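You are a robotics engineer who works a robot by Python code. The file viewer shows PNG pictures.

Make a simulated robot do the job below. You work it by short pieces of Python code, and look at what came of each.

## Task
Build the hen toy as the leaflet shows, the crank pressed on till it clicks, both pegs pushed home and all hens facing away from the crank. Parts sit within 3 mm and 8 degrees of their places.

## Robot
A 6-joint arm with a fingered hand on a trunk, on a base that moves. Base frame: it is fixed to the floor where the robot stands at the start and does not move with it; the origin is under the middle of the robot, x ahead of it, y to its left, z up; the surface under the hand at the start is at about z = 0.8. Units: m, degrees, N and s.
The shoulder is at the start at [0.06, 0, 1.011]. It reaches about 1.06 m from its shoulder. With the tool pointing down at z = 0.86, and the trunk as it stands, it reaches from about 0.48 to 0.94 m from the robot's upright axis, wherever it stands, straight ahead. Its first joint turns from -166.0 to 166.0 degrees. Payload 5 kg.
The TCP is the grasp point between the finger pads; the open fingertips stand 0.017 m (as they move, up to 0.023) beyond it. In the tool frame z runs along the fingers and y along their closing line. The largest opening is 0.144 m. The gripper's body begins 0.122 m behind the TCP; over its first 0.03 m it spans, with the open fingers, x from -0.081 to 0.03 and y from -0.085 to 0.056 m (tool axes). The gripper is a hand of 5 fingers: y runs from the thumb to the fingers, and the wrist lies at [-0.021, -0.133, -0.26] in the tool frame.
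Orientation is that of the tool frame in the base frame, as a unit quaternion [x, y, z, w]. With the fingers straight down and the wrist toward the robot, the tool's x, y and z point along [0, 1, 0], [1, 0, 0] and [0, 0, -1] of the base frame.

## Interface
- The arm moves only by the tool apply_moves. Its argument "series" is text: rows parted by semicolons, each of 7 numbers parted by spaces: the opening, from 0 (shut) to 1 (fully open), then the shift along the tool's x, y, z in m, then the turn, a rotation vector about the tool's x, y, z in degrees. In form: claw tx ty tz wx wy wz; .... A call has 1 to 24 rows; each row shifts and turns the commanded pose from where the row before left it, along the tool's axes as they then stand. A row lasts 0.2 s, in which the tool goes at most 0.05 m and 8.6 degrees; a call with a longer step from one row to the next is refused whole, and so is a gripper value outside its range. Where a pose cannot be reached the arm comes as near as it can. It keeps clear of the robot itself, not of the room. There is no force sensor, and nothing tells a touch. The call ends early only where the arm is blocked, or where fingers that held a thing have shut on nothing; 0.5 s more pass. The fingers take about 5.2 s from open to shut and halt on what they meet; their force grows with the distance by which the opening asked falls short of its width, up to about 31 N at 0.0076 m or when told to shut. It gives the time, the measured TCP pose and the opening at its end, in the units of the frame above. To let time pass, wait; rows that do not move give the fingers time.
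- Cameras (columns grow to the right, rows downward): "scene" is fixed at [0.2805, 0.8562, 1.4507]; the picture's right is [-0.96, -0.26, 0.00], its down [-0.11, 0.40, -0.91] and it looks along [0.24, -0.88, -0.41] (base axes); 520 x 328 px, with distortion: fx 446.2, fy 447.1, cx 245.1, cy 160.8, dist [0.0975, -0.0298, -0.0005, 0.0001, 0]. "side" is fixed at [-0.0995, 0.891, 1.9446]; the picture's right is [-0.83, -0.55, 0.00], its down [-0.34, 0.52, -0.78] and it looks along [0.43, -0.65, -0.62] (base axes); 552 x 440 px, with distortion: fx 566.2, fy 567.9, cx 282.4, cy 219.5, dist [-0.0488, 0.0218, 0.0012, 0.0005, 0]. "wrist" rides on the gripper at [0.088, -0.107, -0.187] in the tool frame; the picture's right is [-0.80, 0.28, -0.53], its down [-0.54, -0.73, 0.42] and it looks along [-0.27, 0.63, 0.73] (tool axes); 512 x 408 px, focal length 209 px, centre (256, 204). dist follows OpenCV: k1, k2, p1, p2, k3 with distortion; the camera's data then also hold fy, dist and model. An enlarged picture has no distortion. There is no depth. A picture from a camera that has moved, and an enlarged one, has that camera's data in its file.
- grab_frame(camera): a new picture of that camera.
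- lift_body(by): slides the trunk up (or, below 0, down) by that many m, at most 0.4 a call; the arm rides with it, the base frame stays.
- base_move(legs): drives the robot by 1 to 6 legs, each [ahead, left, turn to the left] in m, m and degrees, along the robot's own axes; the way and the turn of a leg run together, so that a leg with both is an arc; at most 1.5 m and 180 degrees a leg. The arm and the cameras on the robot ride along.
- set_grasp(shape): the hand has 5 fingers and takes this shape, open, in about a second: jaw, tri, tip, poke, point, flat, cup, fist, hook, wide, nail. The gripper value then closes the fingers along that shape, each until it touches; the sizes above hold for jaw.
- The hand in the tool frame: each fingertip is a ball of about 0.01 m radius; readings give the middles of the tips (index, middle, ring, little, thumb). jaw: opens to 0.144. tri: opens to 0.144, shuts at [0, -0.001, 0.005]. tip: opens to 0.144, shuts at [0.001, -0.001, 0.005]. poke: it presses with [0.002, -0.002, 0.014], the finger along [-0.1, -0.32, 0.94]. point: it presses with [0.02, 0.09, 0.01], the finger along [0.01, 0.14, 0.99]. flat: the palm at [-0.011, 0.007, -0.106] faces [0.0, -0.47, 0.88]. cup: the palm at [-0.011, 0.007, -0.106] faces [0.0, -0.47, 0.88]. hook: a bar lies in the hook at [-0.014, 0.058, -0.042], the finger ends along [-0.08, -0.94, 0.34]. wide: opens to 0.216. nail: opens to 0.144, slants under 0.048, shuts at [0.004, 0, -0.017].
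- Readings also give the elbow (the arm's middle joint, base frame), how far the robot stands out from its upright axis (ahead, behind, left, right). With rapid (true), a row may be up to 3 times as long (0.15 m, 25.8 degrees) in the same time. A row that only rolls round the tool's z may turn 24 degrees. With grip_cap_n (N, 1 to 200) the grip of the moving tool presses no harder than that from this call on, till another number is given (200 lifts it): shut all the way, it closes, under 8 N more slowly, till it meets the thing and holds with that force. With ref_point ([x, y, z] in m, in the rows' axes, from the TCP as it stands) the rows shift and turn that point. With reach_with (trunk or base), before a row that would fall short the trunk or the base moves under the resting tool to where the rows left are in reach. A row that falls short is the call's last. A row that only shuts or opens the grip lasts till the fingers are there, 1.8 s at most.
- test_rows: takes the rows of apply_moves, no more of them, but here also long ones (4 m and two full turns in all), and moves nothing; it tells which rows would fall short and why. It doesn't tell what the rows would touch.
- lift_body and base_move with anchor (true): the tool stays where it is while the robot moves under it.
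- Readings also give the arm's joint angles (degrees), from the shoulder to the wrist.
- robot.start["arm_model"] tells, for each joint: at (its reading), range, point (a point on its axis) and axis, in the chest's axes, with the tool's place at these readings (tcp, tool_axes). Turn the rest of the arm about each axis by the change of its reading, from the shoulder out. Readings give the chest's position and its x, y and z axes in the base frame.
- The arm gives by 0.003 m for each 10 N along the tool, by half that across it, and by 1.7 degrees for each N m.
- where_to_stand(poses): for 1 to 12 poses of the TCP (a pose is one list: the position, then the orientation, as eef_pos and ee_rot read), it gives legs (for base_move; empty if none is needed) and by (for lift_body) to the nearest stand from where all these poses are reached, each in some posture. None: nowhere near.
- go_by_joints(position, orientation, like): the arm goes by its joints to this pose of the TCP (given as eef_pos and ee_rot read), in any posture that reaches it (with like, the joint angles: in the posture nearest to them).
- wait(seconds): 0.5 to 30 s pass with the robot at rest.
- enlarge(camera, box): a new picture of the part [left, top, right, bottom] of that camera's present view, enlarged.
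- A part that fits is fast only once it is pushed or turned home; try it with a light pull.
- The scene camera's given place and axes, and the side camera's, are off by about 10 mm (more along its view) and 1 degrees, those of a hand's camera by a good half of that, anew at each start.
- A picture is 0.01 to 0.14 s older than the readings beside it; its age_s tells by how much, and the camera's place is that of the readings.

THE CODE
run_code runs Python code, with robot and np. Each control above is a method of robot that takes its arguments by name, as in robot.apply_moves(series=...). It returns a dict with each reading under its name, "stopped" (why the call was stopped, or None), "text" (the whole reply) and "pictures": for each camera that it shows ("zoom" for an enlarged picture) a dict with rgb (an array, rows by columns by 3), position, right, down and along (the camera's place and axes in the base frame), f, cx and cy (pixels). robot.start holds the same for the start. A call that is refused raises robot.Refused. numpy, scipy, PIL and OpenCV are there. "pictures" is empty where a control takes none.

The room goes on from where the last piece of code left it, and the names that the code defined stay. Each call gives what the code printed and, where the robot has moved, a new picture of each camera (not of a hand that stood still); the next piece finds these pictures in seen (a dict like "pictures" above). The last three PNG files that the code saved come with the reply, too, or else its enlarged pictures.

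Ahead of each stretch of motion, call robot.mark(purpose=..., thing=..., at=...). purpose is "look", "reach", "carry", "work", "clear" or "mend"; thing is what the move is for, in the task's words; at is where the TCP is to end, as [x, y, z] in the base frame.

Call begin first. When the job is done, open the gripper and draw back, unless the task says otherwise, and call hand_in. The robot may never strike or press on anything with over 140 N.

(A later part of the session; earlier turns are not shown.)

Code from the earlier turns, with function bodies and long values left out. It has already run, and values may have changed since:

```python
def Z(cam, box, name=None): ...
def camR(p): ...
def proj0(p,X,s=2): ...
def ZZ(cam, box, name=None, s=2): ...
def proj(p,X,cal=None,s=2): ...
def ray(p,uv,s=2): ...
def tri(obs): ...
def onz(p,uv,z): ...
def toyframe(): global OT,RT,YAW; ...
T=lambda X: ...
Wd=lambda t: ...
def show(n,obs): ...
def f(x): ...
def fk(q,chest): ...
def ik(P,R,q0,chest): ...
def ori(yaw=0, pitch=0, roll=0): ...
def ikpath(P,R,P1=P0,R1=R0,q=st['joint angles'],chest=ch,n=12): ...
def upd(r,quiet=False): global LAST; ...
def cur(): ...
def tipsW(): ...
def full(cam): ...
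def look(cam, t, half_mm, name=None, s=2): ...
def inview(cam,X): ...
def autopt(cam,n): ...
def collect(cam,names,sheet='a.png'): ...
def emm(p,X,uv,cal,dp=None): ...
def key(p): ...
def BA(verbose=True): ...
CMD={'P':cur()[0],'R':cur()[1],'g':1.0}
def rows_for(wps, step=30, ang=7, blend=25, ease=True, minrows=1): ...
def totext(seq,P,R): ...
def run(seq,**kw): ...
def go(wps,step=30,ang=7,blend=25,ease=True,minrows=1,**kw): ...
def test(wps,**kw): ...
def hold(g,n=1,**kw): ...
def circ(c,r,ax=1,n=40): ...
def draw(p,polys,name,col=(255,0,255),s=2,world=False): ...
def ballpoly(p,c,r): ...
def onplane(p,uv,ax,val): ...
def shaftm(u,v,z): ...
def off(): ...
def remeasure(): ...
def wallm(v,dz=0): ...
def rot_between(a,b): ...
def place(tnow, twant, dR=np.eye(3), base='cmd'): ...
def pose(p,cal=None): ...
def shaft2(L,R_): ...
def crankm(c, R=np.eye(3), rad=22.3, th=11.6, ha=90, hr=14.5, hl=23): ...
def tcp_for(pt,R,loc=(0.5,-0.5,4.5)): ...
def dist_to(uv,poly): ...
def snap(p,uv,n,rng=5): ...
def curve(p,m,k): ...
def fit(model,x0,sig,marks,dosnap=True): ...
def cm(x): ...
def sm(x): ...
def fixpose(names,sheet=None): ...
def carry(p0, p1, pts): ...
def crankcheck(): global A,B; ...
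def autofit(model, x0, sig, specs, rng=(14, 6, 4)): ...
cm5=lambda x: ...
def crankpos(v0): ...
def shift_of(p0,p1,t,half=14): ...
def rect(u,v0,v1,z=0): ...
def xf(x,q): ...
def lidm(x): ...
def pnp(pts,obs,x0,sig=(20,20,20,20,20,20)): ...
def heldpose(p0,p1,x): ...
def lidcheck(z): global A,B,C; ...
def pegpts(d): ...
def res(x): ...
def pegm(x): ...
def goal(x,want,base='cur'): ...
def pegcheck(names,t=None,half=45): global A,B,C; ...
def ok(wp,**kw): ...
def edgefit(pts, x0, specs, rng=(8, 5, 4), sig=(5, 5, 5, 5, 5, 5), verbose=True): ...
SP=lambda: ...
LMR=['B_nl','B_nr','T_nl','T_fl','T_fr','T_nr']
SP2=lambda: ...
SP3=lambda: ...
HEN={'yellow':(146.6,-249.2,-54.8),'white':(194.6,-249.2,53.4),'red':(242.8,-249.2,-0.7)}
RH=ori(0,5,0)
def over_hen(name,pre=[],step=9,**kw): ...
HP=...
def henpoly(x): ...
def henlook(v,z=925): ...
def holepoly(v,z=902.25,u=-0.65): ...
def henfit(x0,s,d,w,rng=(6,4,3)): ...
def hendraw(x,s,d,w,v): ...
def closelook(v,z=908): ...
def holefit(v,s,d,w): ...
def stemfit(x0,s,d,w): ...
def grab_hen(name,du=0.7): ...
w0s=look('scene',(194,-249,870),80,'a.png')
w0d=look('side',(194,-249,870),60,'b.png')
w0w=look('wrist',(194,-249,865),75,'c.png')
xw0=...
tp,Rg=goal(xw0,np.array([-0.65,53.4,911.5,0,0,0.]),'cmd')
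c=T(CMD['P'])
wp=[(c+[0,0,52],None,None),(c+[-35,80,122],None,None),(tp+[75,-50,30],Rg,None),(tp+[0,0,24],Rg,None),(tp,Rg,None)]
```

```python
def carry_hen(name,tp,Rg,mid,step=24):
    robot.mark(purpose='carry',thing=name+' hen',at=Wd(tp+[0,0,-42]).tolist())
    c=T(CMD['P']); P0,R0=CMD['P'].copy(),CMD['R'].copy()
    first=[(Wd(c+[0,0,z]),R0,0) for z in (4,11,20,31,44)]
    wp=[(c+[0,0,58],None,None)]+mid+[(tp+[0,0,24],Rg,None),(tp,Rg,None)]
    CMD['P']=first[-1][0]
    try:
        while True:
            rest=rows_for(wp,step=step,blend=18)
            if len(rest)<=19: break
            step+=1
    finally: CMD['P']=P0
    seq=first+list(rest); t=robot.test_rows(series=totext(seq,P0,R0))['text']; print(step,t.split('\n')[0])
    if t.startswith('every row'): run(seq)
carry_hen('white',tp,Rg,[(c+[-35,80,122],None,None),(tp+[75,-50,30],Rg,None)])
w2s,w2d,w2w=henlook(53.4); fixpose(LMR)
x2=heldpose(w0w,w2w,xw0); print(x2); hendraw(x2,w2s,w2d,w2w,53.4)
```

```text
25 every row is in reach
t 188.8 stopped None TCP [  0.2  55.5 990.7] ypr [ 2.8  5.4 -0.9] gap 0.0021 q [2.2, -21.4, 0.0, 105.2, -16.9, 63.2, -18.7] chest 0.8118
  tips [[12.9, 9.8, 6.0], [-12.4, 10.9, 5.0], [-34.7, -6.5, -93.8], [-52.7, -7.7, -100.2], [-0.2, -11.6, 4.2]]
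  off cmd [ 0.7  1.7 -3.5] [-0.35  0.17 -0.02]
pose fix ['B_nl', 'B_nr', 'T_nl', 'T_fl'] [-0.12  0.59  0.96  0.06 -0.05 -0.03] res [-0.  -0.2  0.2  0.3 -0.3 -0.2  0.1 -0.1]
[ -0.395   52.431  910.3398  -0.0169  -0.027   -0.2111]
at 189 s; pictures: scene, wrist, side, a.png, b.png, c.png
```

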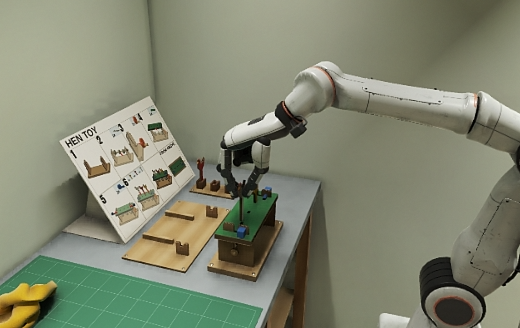

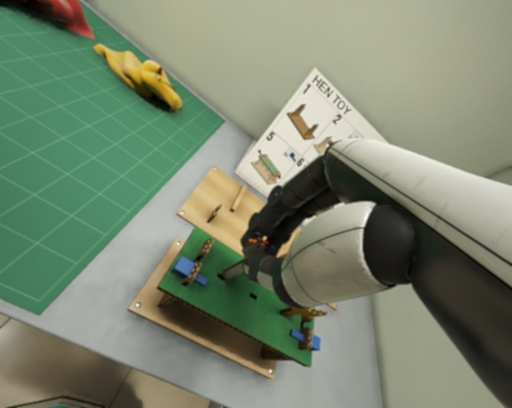

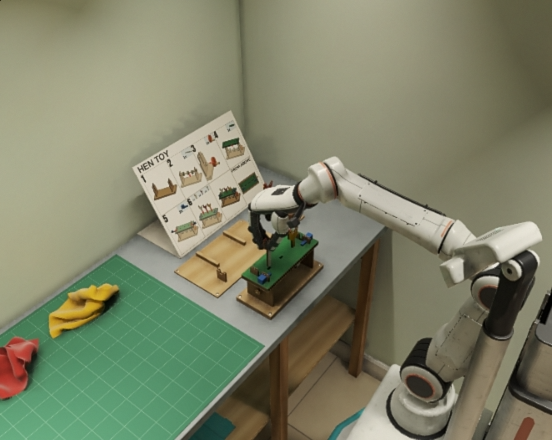

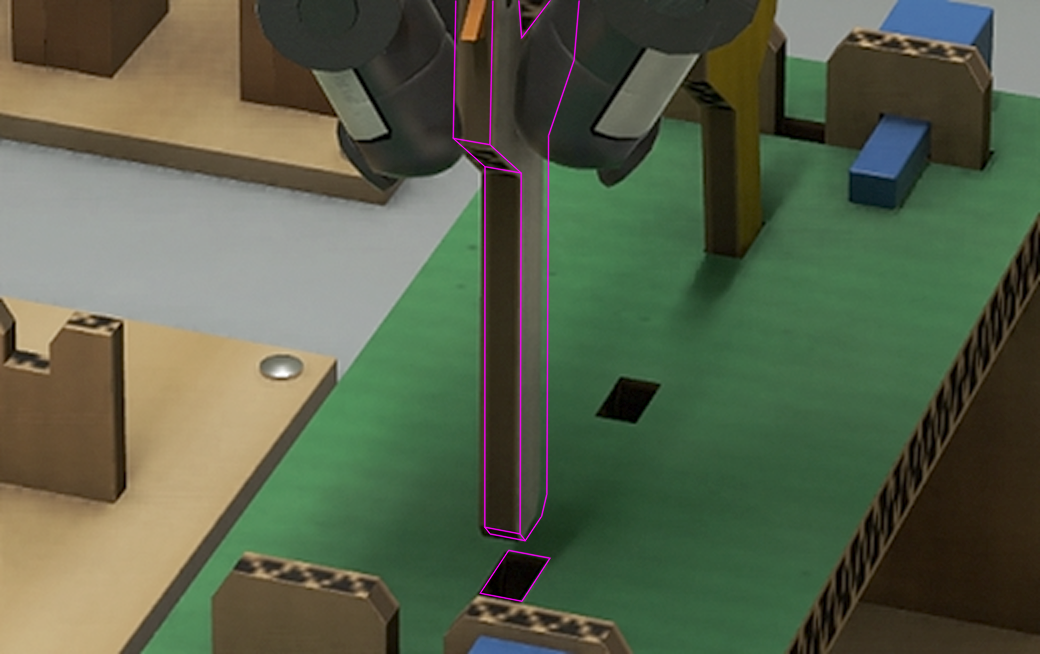

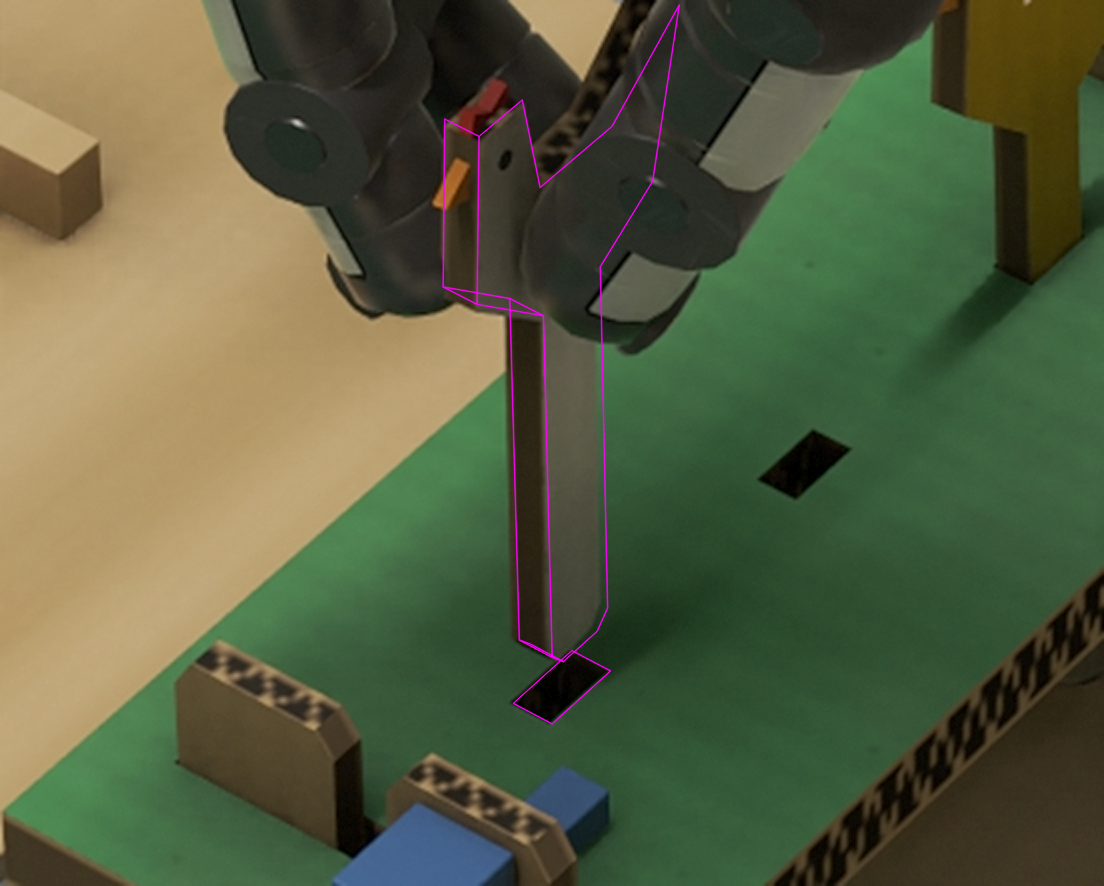

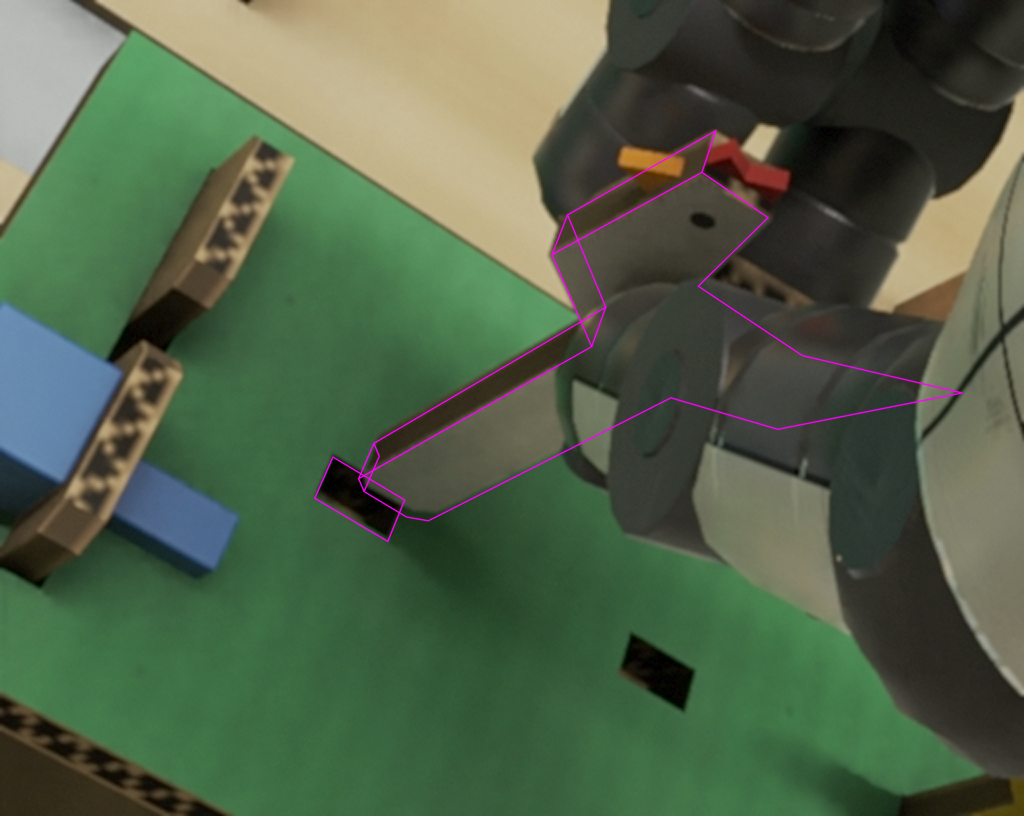

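```python
holefit(53.4,w2s,w2d,w2w)
x2b=henfit(x2+[.5,.3,0,0,0,0],w2s,w2d,w2w); x2c=stemfit(x2b,w2s,w2d,w2w); hendraw(x2c,w2s,w2d,w2w,53.4)
```

```text
edge pose [ -0.22  53.37 902.02  -0.     0.     0.  ] sd [0.27 0.33 0.39 0.1  0.1  0.1 ]
{'sc:pq': -1.0, 'sc:qr': -1.1, 'si:pq': 0.2, 'si:qr': 0.4, 'wr:pq': 1.4, 'wr:qr': 0.2}
edge pose [  0.6   52.63 909.85   0.16  -0.34   0.28] sd [0.16 0.25 0.21 0.21 0.17 0.73]
{'sc:aA': 1.9, 'sc:bB': 0.7, 'sc:cC': 0.1, 'sc:df': 0.9, 'sc:de': -0.7, 'sc:KA': 0.8, 'sc:LB': 1.7, 'si:aA': 0.1, 'si:bB': -1.4, 'si:cC': -1.1, 'si:KM': -0.7, 'si:de': -0.2, 'si:df': -0.6, 'si:MO': -0.8, 'si:OP': -2.4, 'wr:aA': 0.7, 'wr:cC': 1.0, 'wr:KM': -1.1, 'wr:MO': -0.5, 'wr:KA': 1.1, 'wr:OP': -1.5, 'wr:de': -0.4, 'wr:bB': 0.4}
edge pose [  0.53  52.74 910.01   0.09  -0.36   1.43] sd [0.18 0.35 0.28 0.31 0.27 0.89]
{'sc:aA': 0.9, 'sc:bB': -0.1, 'sc:cC': 0.0, 'sc:df': 0.3, 'sc:de': -0.5, 'si:aA': -0.7, 'si:bB': -1.6, 'si:cC': -0.1, 'si:de': -0.0, 'si:df': -0.8, 'wr:aA': 0.6, 'wr:bB': 0.9, 'wr:cC': 1.3, 'wr:de': -0.4, 'wr:KA': 0.0}
at 189 s; pictures: a.png, b.png, c.png
```

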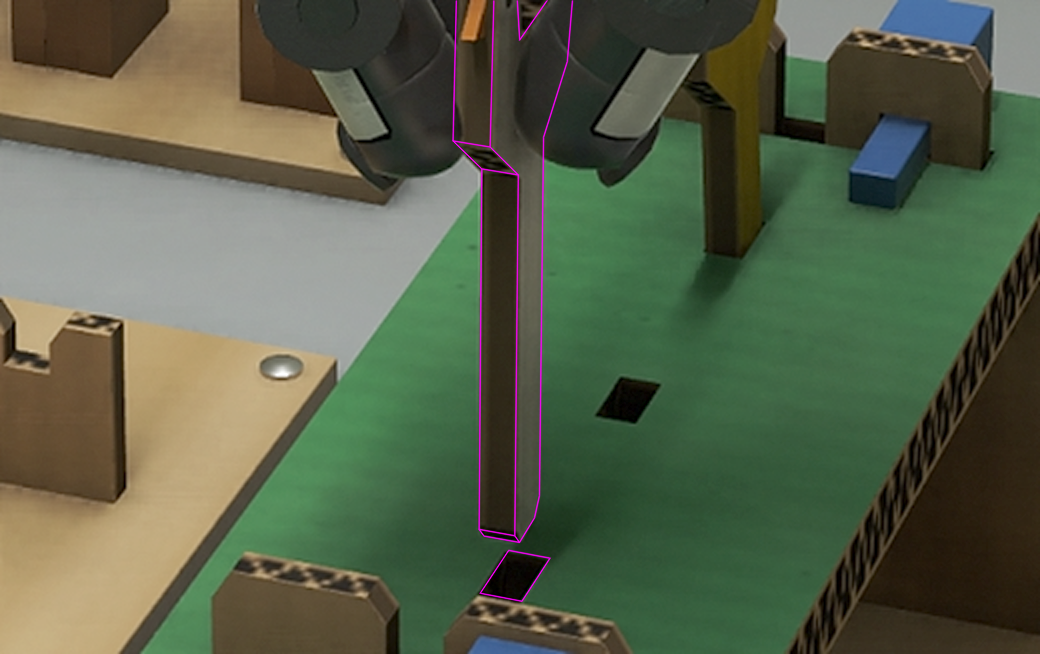

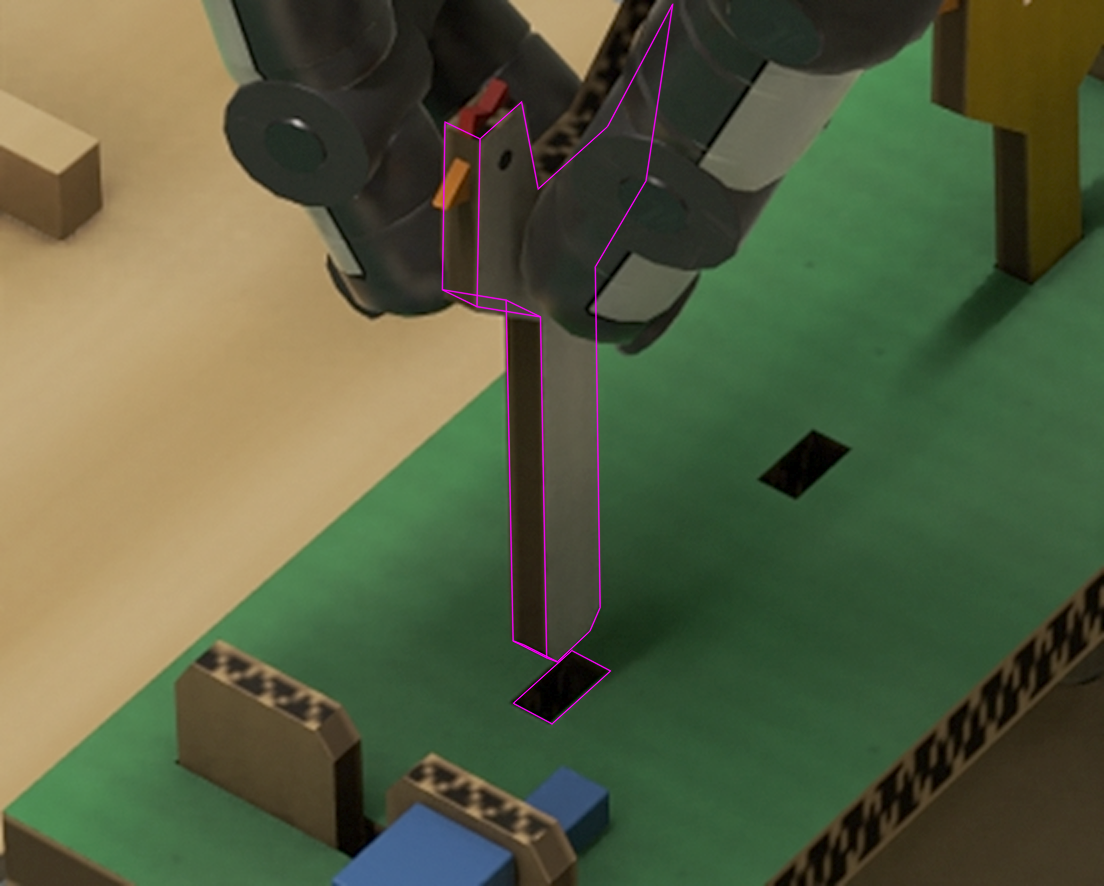

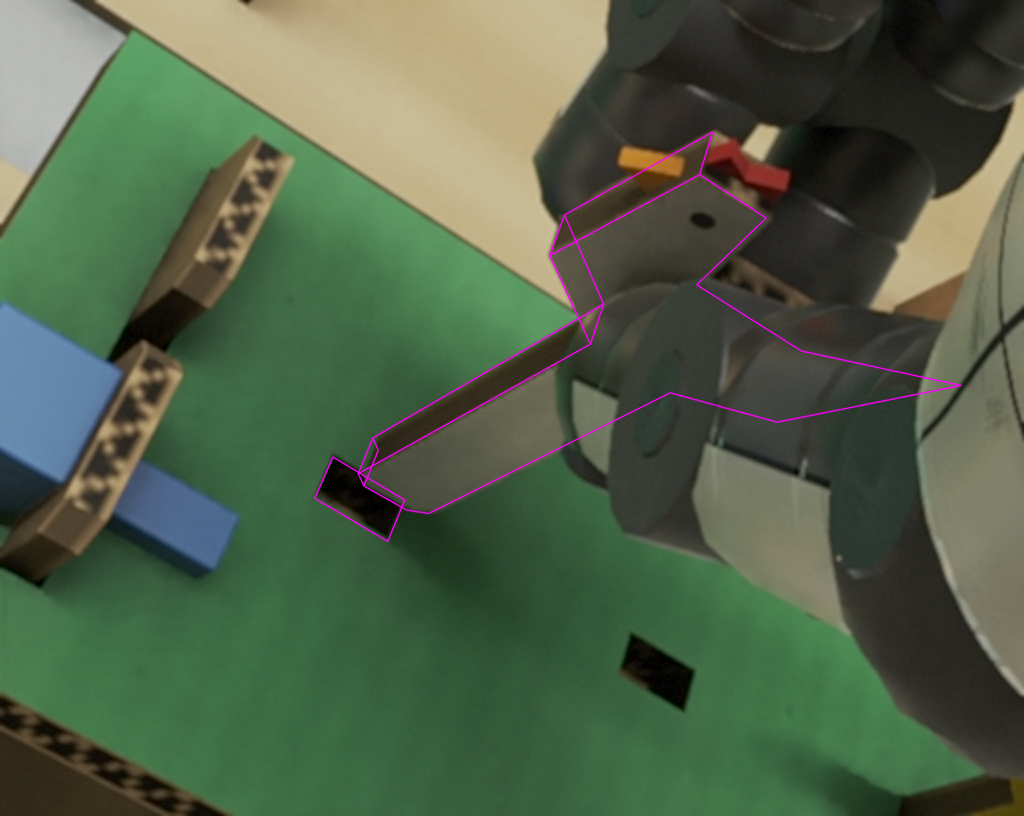

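```python
c=T(CMD['P'])
go([(c+[-0.9,0.5,-6.3],None,None)],step=3)
w3s,w3d,w3w=closelook(53.4); fixpose(LMR)
x3=heldpose(w2w,w3w,x2c); print(x3)
holefit(53.4,w3s,w3d,w3w)
x3b=stemfit(x3,w3s,w3d,w3w)
for p,n in ((w3s,'a.png'),(w3d,'b.png'),(w3w,'c.png')): draw(p,[],n)
```

```text
t 190.0 stopped None TCP [ -1.1  55.4 985.8] ypr [ 2.8  5.4 -0.9] gap 0.0021 q [2.2, -21.7, 0.0, 106.1, -16.7, 62.4, -18.4] chest 0.8118
  tips [[12.9, 9.8, 6.0], [-12.4, 10.9, 5.0], [-34.7, -6.5, -93.8], [-52.7, -7.7, -100.2], [-0.2, -11.6, 4.2]]
  off cmd [ 0.3  1.1 -2.1] [-0.35  0.17 -0.02]
pose fix ['B_nl', 'B_nr', 'T_nl', 'T_fl'] [-0.04  0.53  0.39  0.07 -0.05 -0.01] res [-0.  -0.1  0.1  0.1 -0.4 -0.2  0.3 -0. ]
[ -0.559   52.7049 905.049    0.0955  -0.3723   1.4216]
edge pose [ -0.31  53.45 902.02  -0.     0.    -0.  ] sd [0.19 0.22 0.26 0.1  0.1  0.1 ]
{'sc:pq': -0.8, 'sc:qr': -0.7, 'si:pq': 0.7, 'si:qr': 0.2, 'wr:pq': 0.5, 'wr:qr': 0.3}
edge pose [  0.16  51.88 904.9   -0.62  -0.75   1.3 ] sd [0.14 0.28 0.23 0.25 0.24 0.79]
{'sc:aA': 0.2, 'sc:bB': -0.2, 'sc:cC': 0.1, 'sc:df': 0.2, 'sc:de': 0.9, 'si:aA': -1.1, 'si:bB': -1.5, 'si:cC': -0.7, 'si:de': -1.2, 'si:df': 0.5, 'wr:aA': 1.3, 'wr:bB': -0.3, 'wr:cC': 1.5, 'wr:de': 1.5, 'wr:KA': 0.2}
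at 190 s; pictures: scene, wrist, side, a.png, b.png, c.png
```

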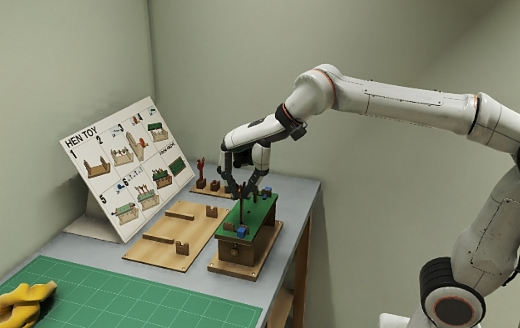

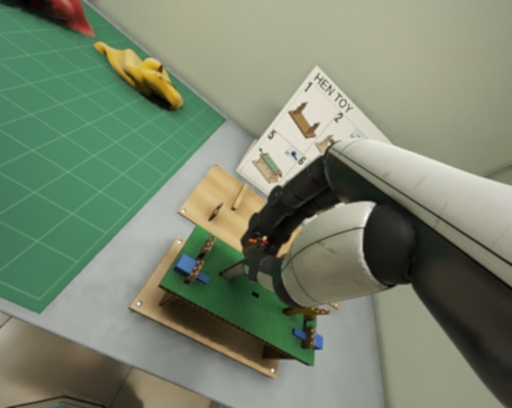

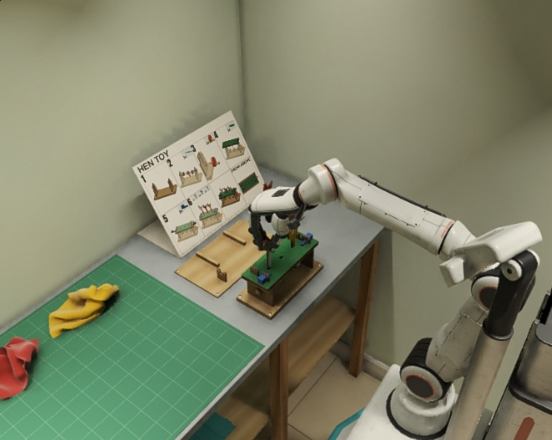

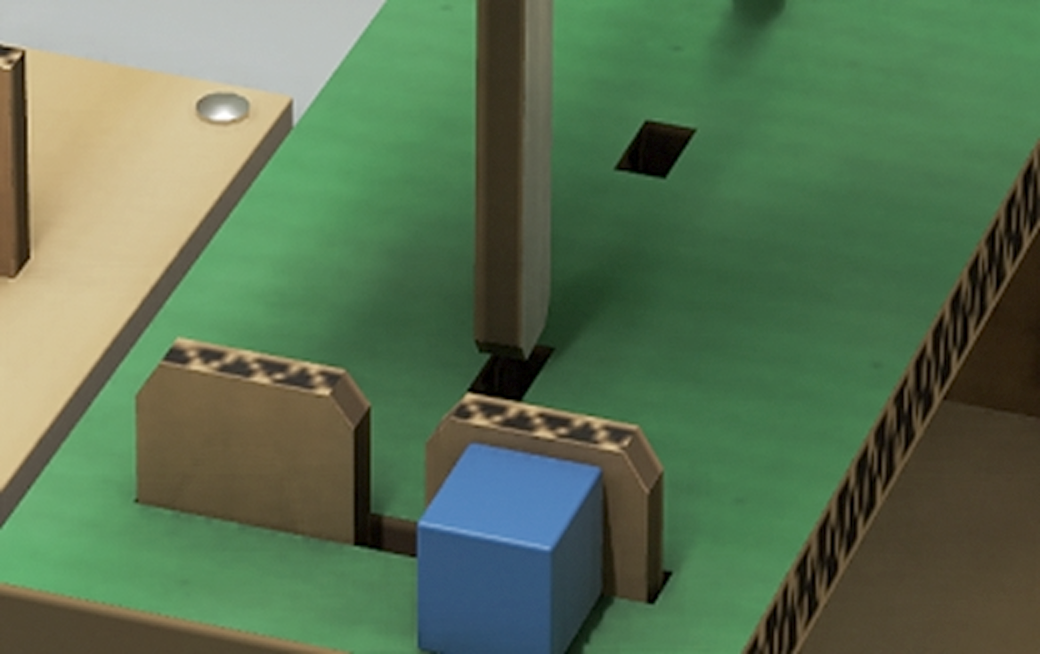

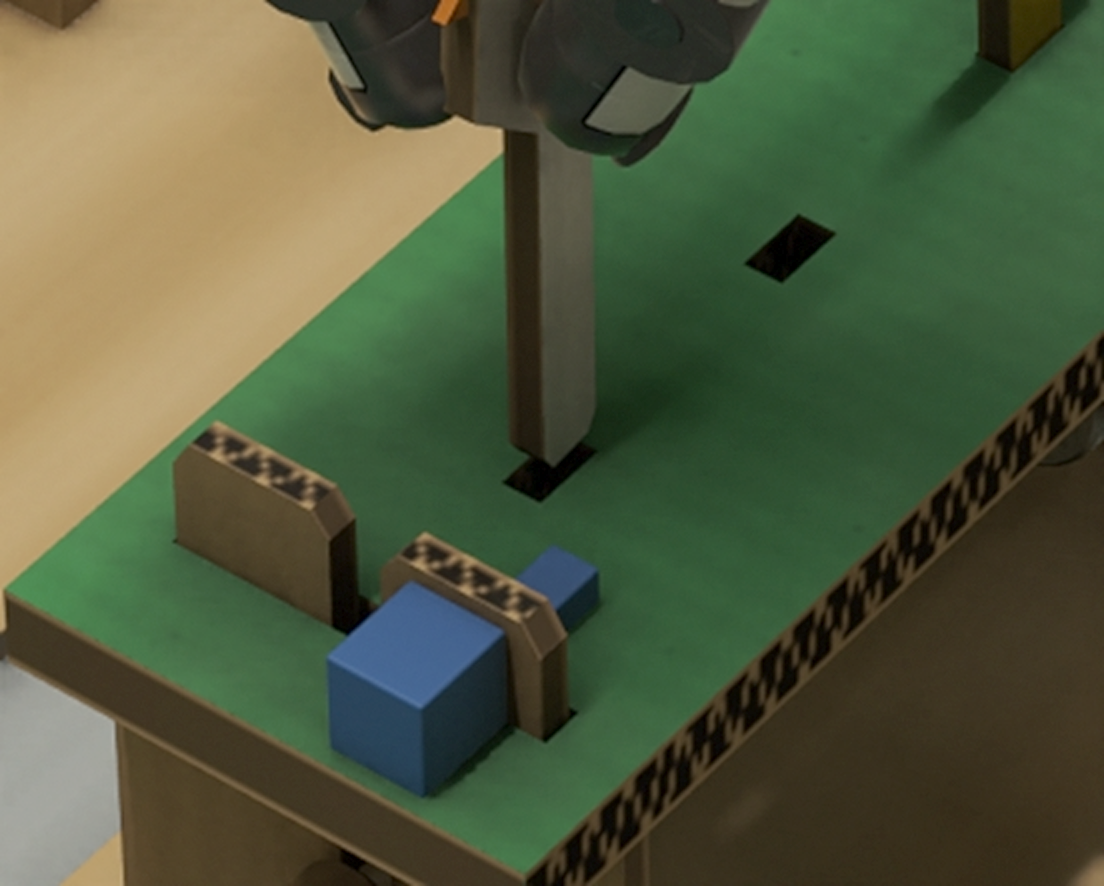

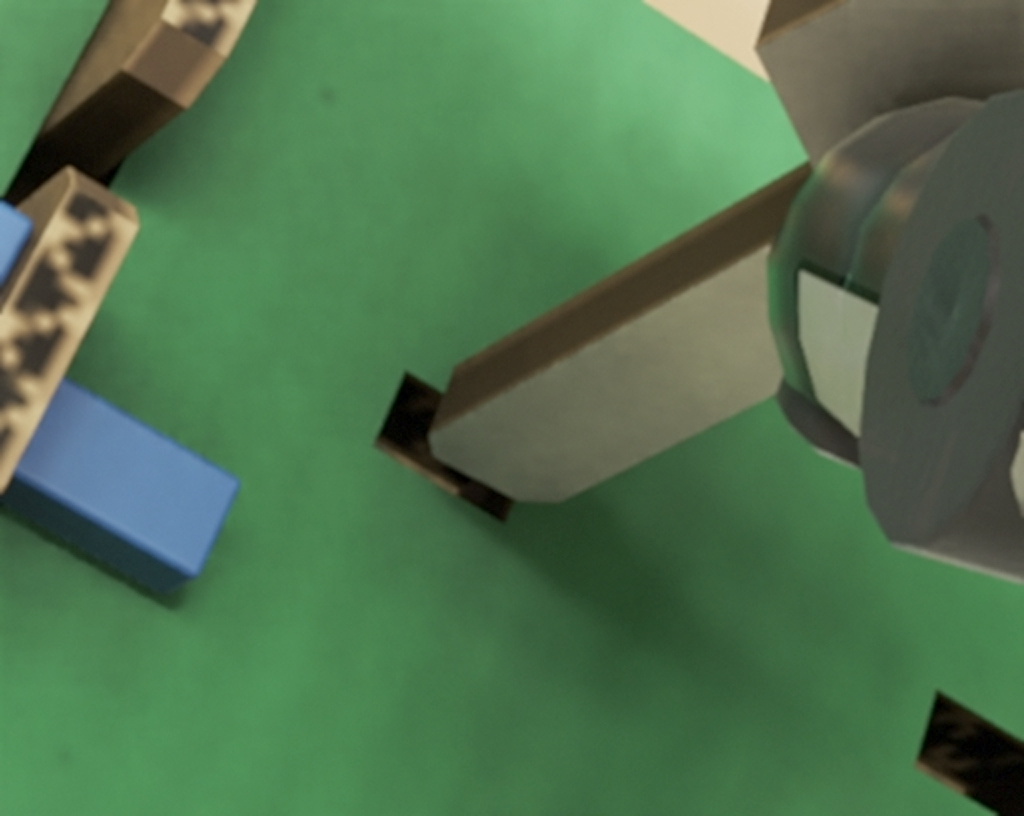

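```python
c=T(CMD['P'])
go([(c+[-0.25,1.0,-2],None,None),(c+[-0.25,1.0,-8],None,None)],step=2,blend=0.5)
w4s,w4d,w4w=closelook(53.4); fixpose(LMR)
x4=heldpose(w3w,w4w,x3b); print(x4); hendraw(x4,w4s,w4d,w4w,53.4)
```

```text
t 191.4 stopped None TCP [ -1.1  58.7 977.9] ypr [ 2.8  5.4 -0.9] gap 0.0025 q [1.9, -21.8, 0.0, 107.3, -16.5, 61.2, -17.7] chest 0.8118
  tips [[11.8, 10.3, 6.0], [-12.4, 10.9, 5.0], [-35.7, -6.7, -92.6], [-53.0, -7.1, -99.9], [0.1, -11.3, 3.8]]
  off cmd [ 0.6  3.4 -2. ] [-0.35  0.17 -0.02]
pose fix ['B_nl', 'B_nr', 'T_nl', 'T_fl'] [-0.94  0.15  0.5   0.05 -0.02 -0.02] res [ 0.3  0.2 -0.1  0.3 -0.3 -0.1  0.1 -0.4]
[  0.4568  53.7236 897.1877  -0.6828  -0.7335   1.2822]
at 191 s; pictures: scene, wrist, side, a.png, b.png, c.png
```

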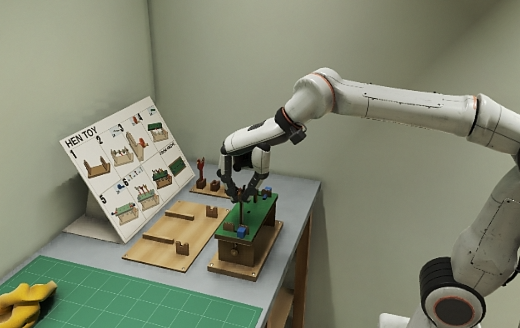

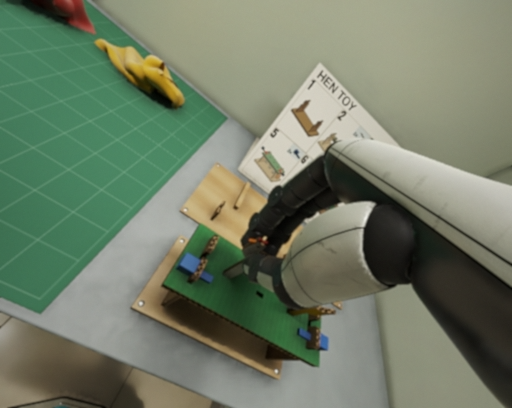

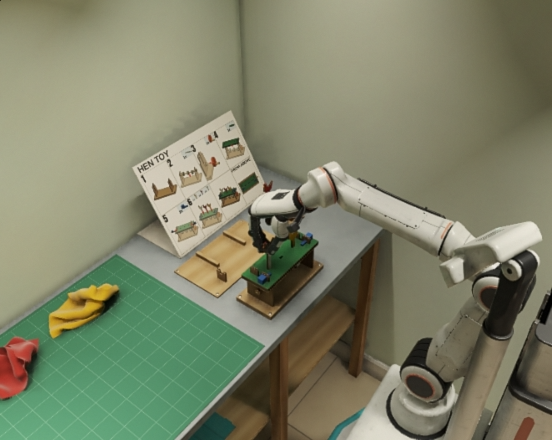

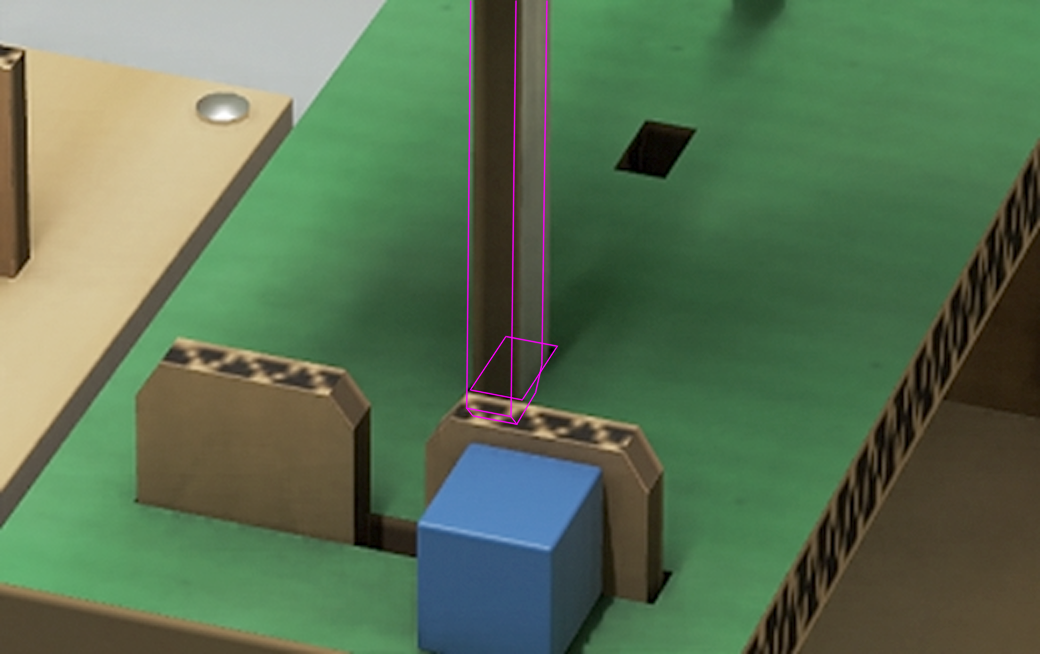

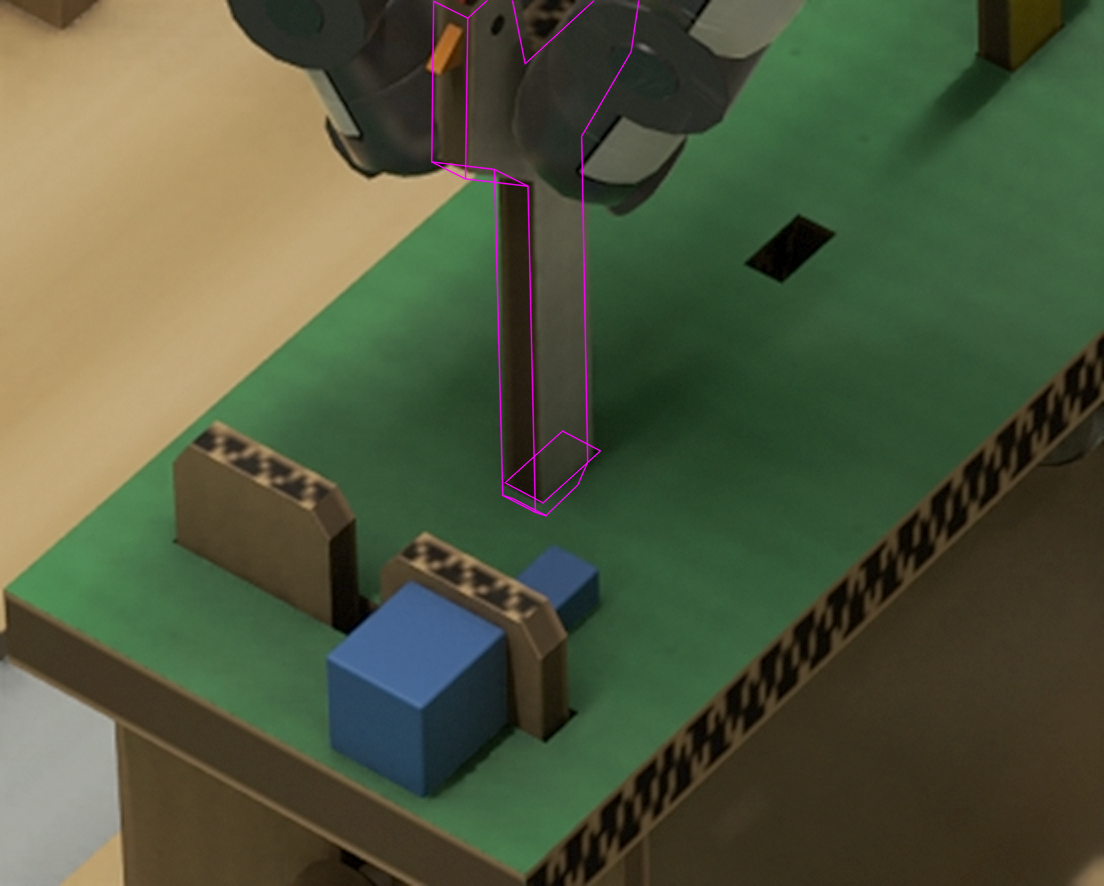

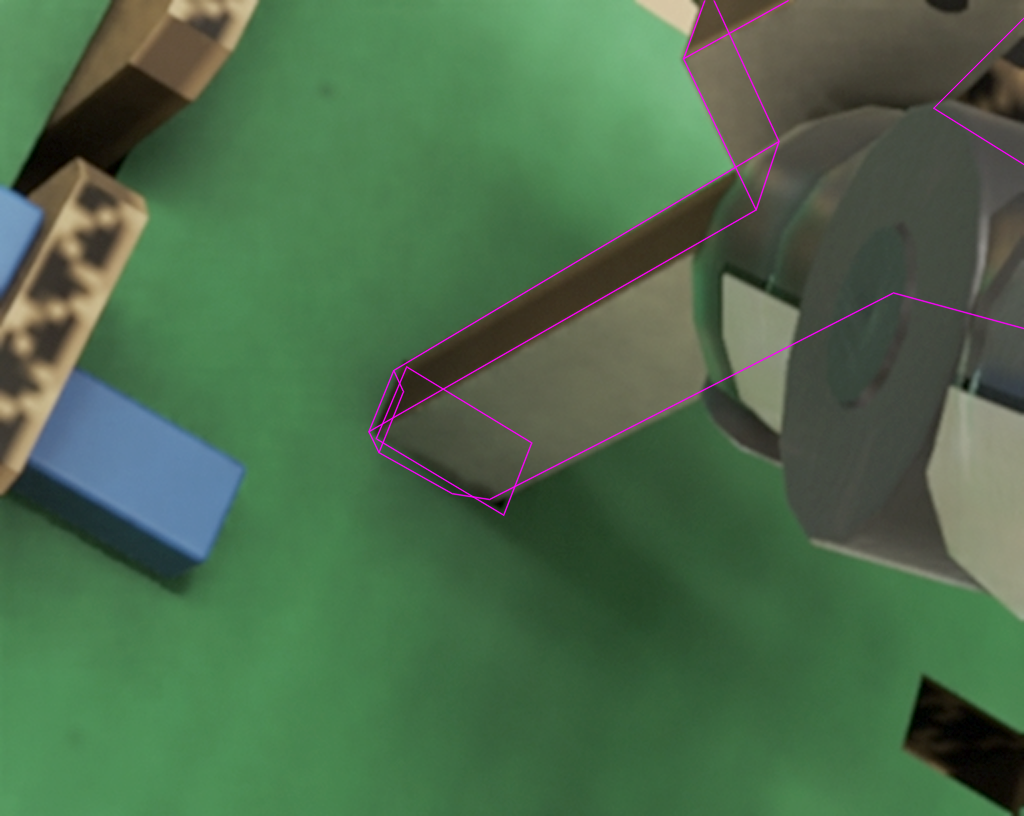

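```python
c=T(CMD['P'])
r=go([(c+[-0.1,-0.5,-6],None,None),(c+[-0.1,-0.6,-28.7],None,None)],step=4,blend=2)
w5s,w5d,w5w=henlook(53.4,905); fixpose(LMR)
x5=heldpose(w3w,w5w,x3b); print(x5); hendraw(x5,w5s,w5d,w5w,53.4)
```

```text
t 193.4 stopped None TCP [ -1.2  56.3 953. ] ypr [ 2.7  5.4 -1. ] gap 0.0031 q [2.1, -22.6, 0.0, 111.4, -15.0, 56.8, -16.5] chest 0.8119
  tips [[11.8, 10.3, 6.0], [-12.4, 10.9, 5.0], [-35.7, -6.7, -92.6], [-53.0, -7.1, -99.9], [0.1, -11.2, 4.2]]
  off cmd [0.6 1.6 1.8] [-0.44  0.09  0.06]
pose fix ['B_nl', 'B_nr', 'T_nl', 'T_fl'] [ 0.24 -0.18 -0.11  0.02 -0.06 -0.01] res [ 0.3  0.1 -0.2 -0.  -0.1 -0.2  0.1  0.1]
[  0.7764  53.0523 873.0494  -0.6476  -1.0162   1.2985]
at 193 s; pictures: scene, wrist, side, a.png, b.png, c.png
```

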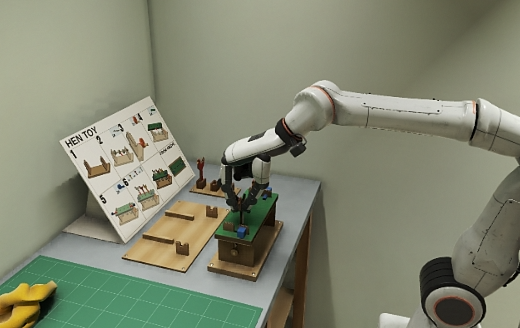

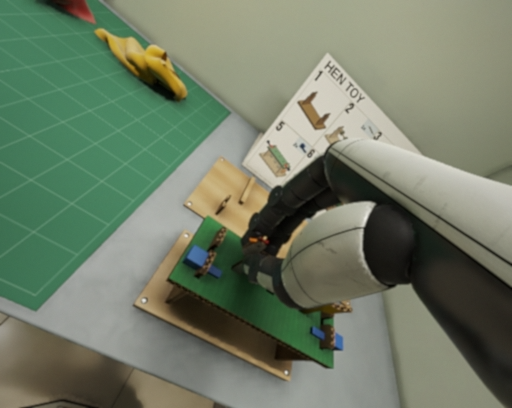

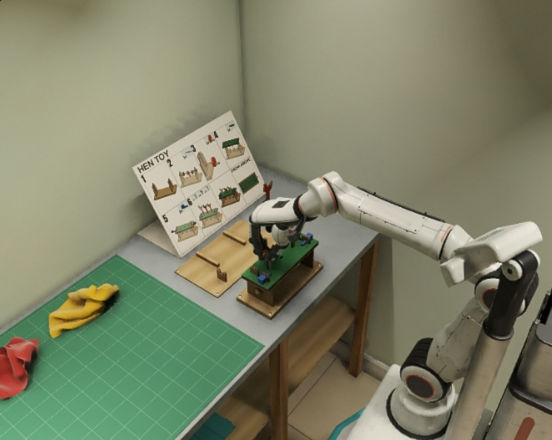

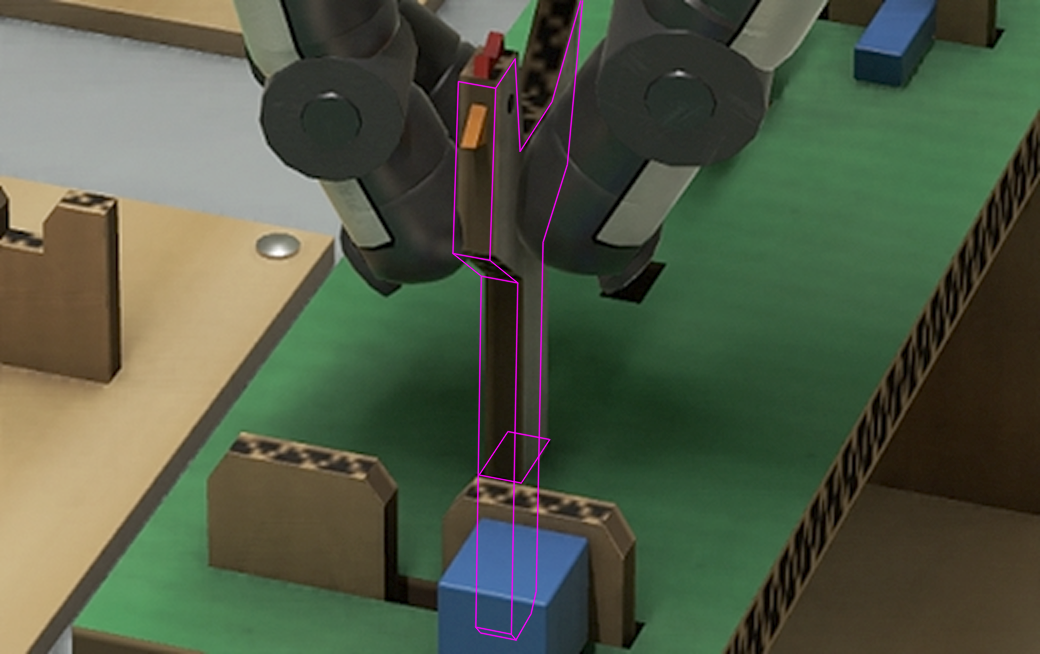

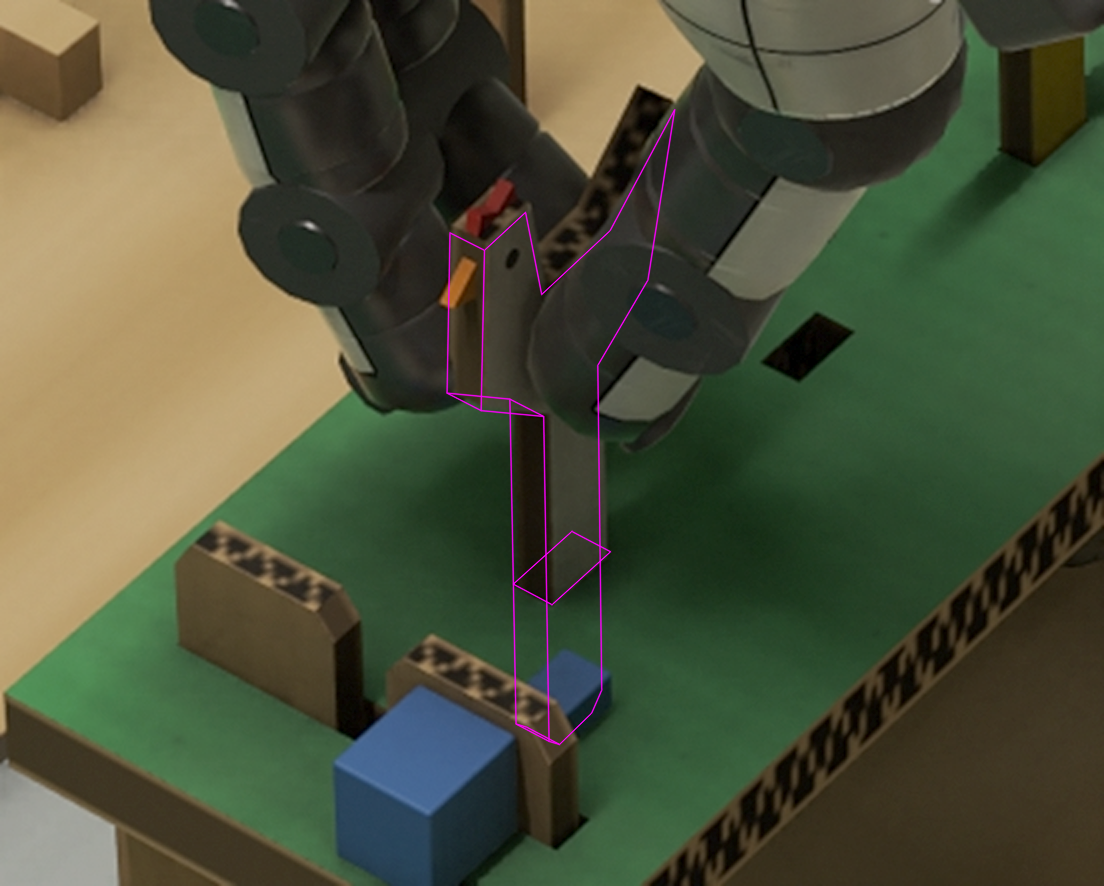

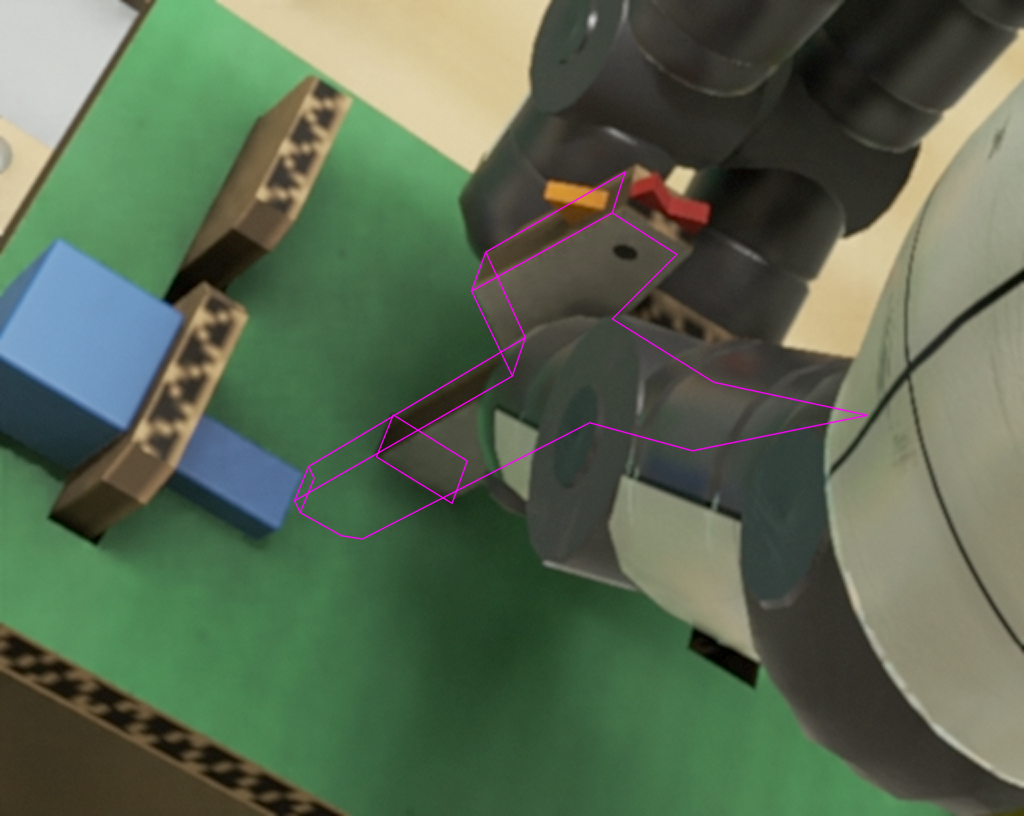

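```python
k1=look('scene',(0,0,990),110,'a.png'); k2=look('side',(0,0,990),100,'b.png'); k3=look('side',(0,30,865),70,'c.png')
print(T(tipsW()))
```

```text
[[   9.081    68.5185  947.7974]
 [  10.682    44.3885  949.2747]
 [ -15.0848   21.5744 1045.1601]
 [ -15.3937    4.3722 1052.692 ]
 [ -11.9385   55.8473  947.7557]]
at 193 s; pictures: a.png, b.png, c.png
```

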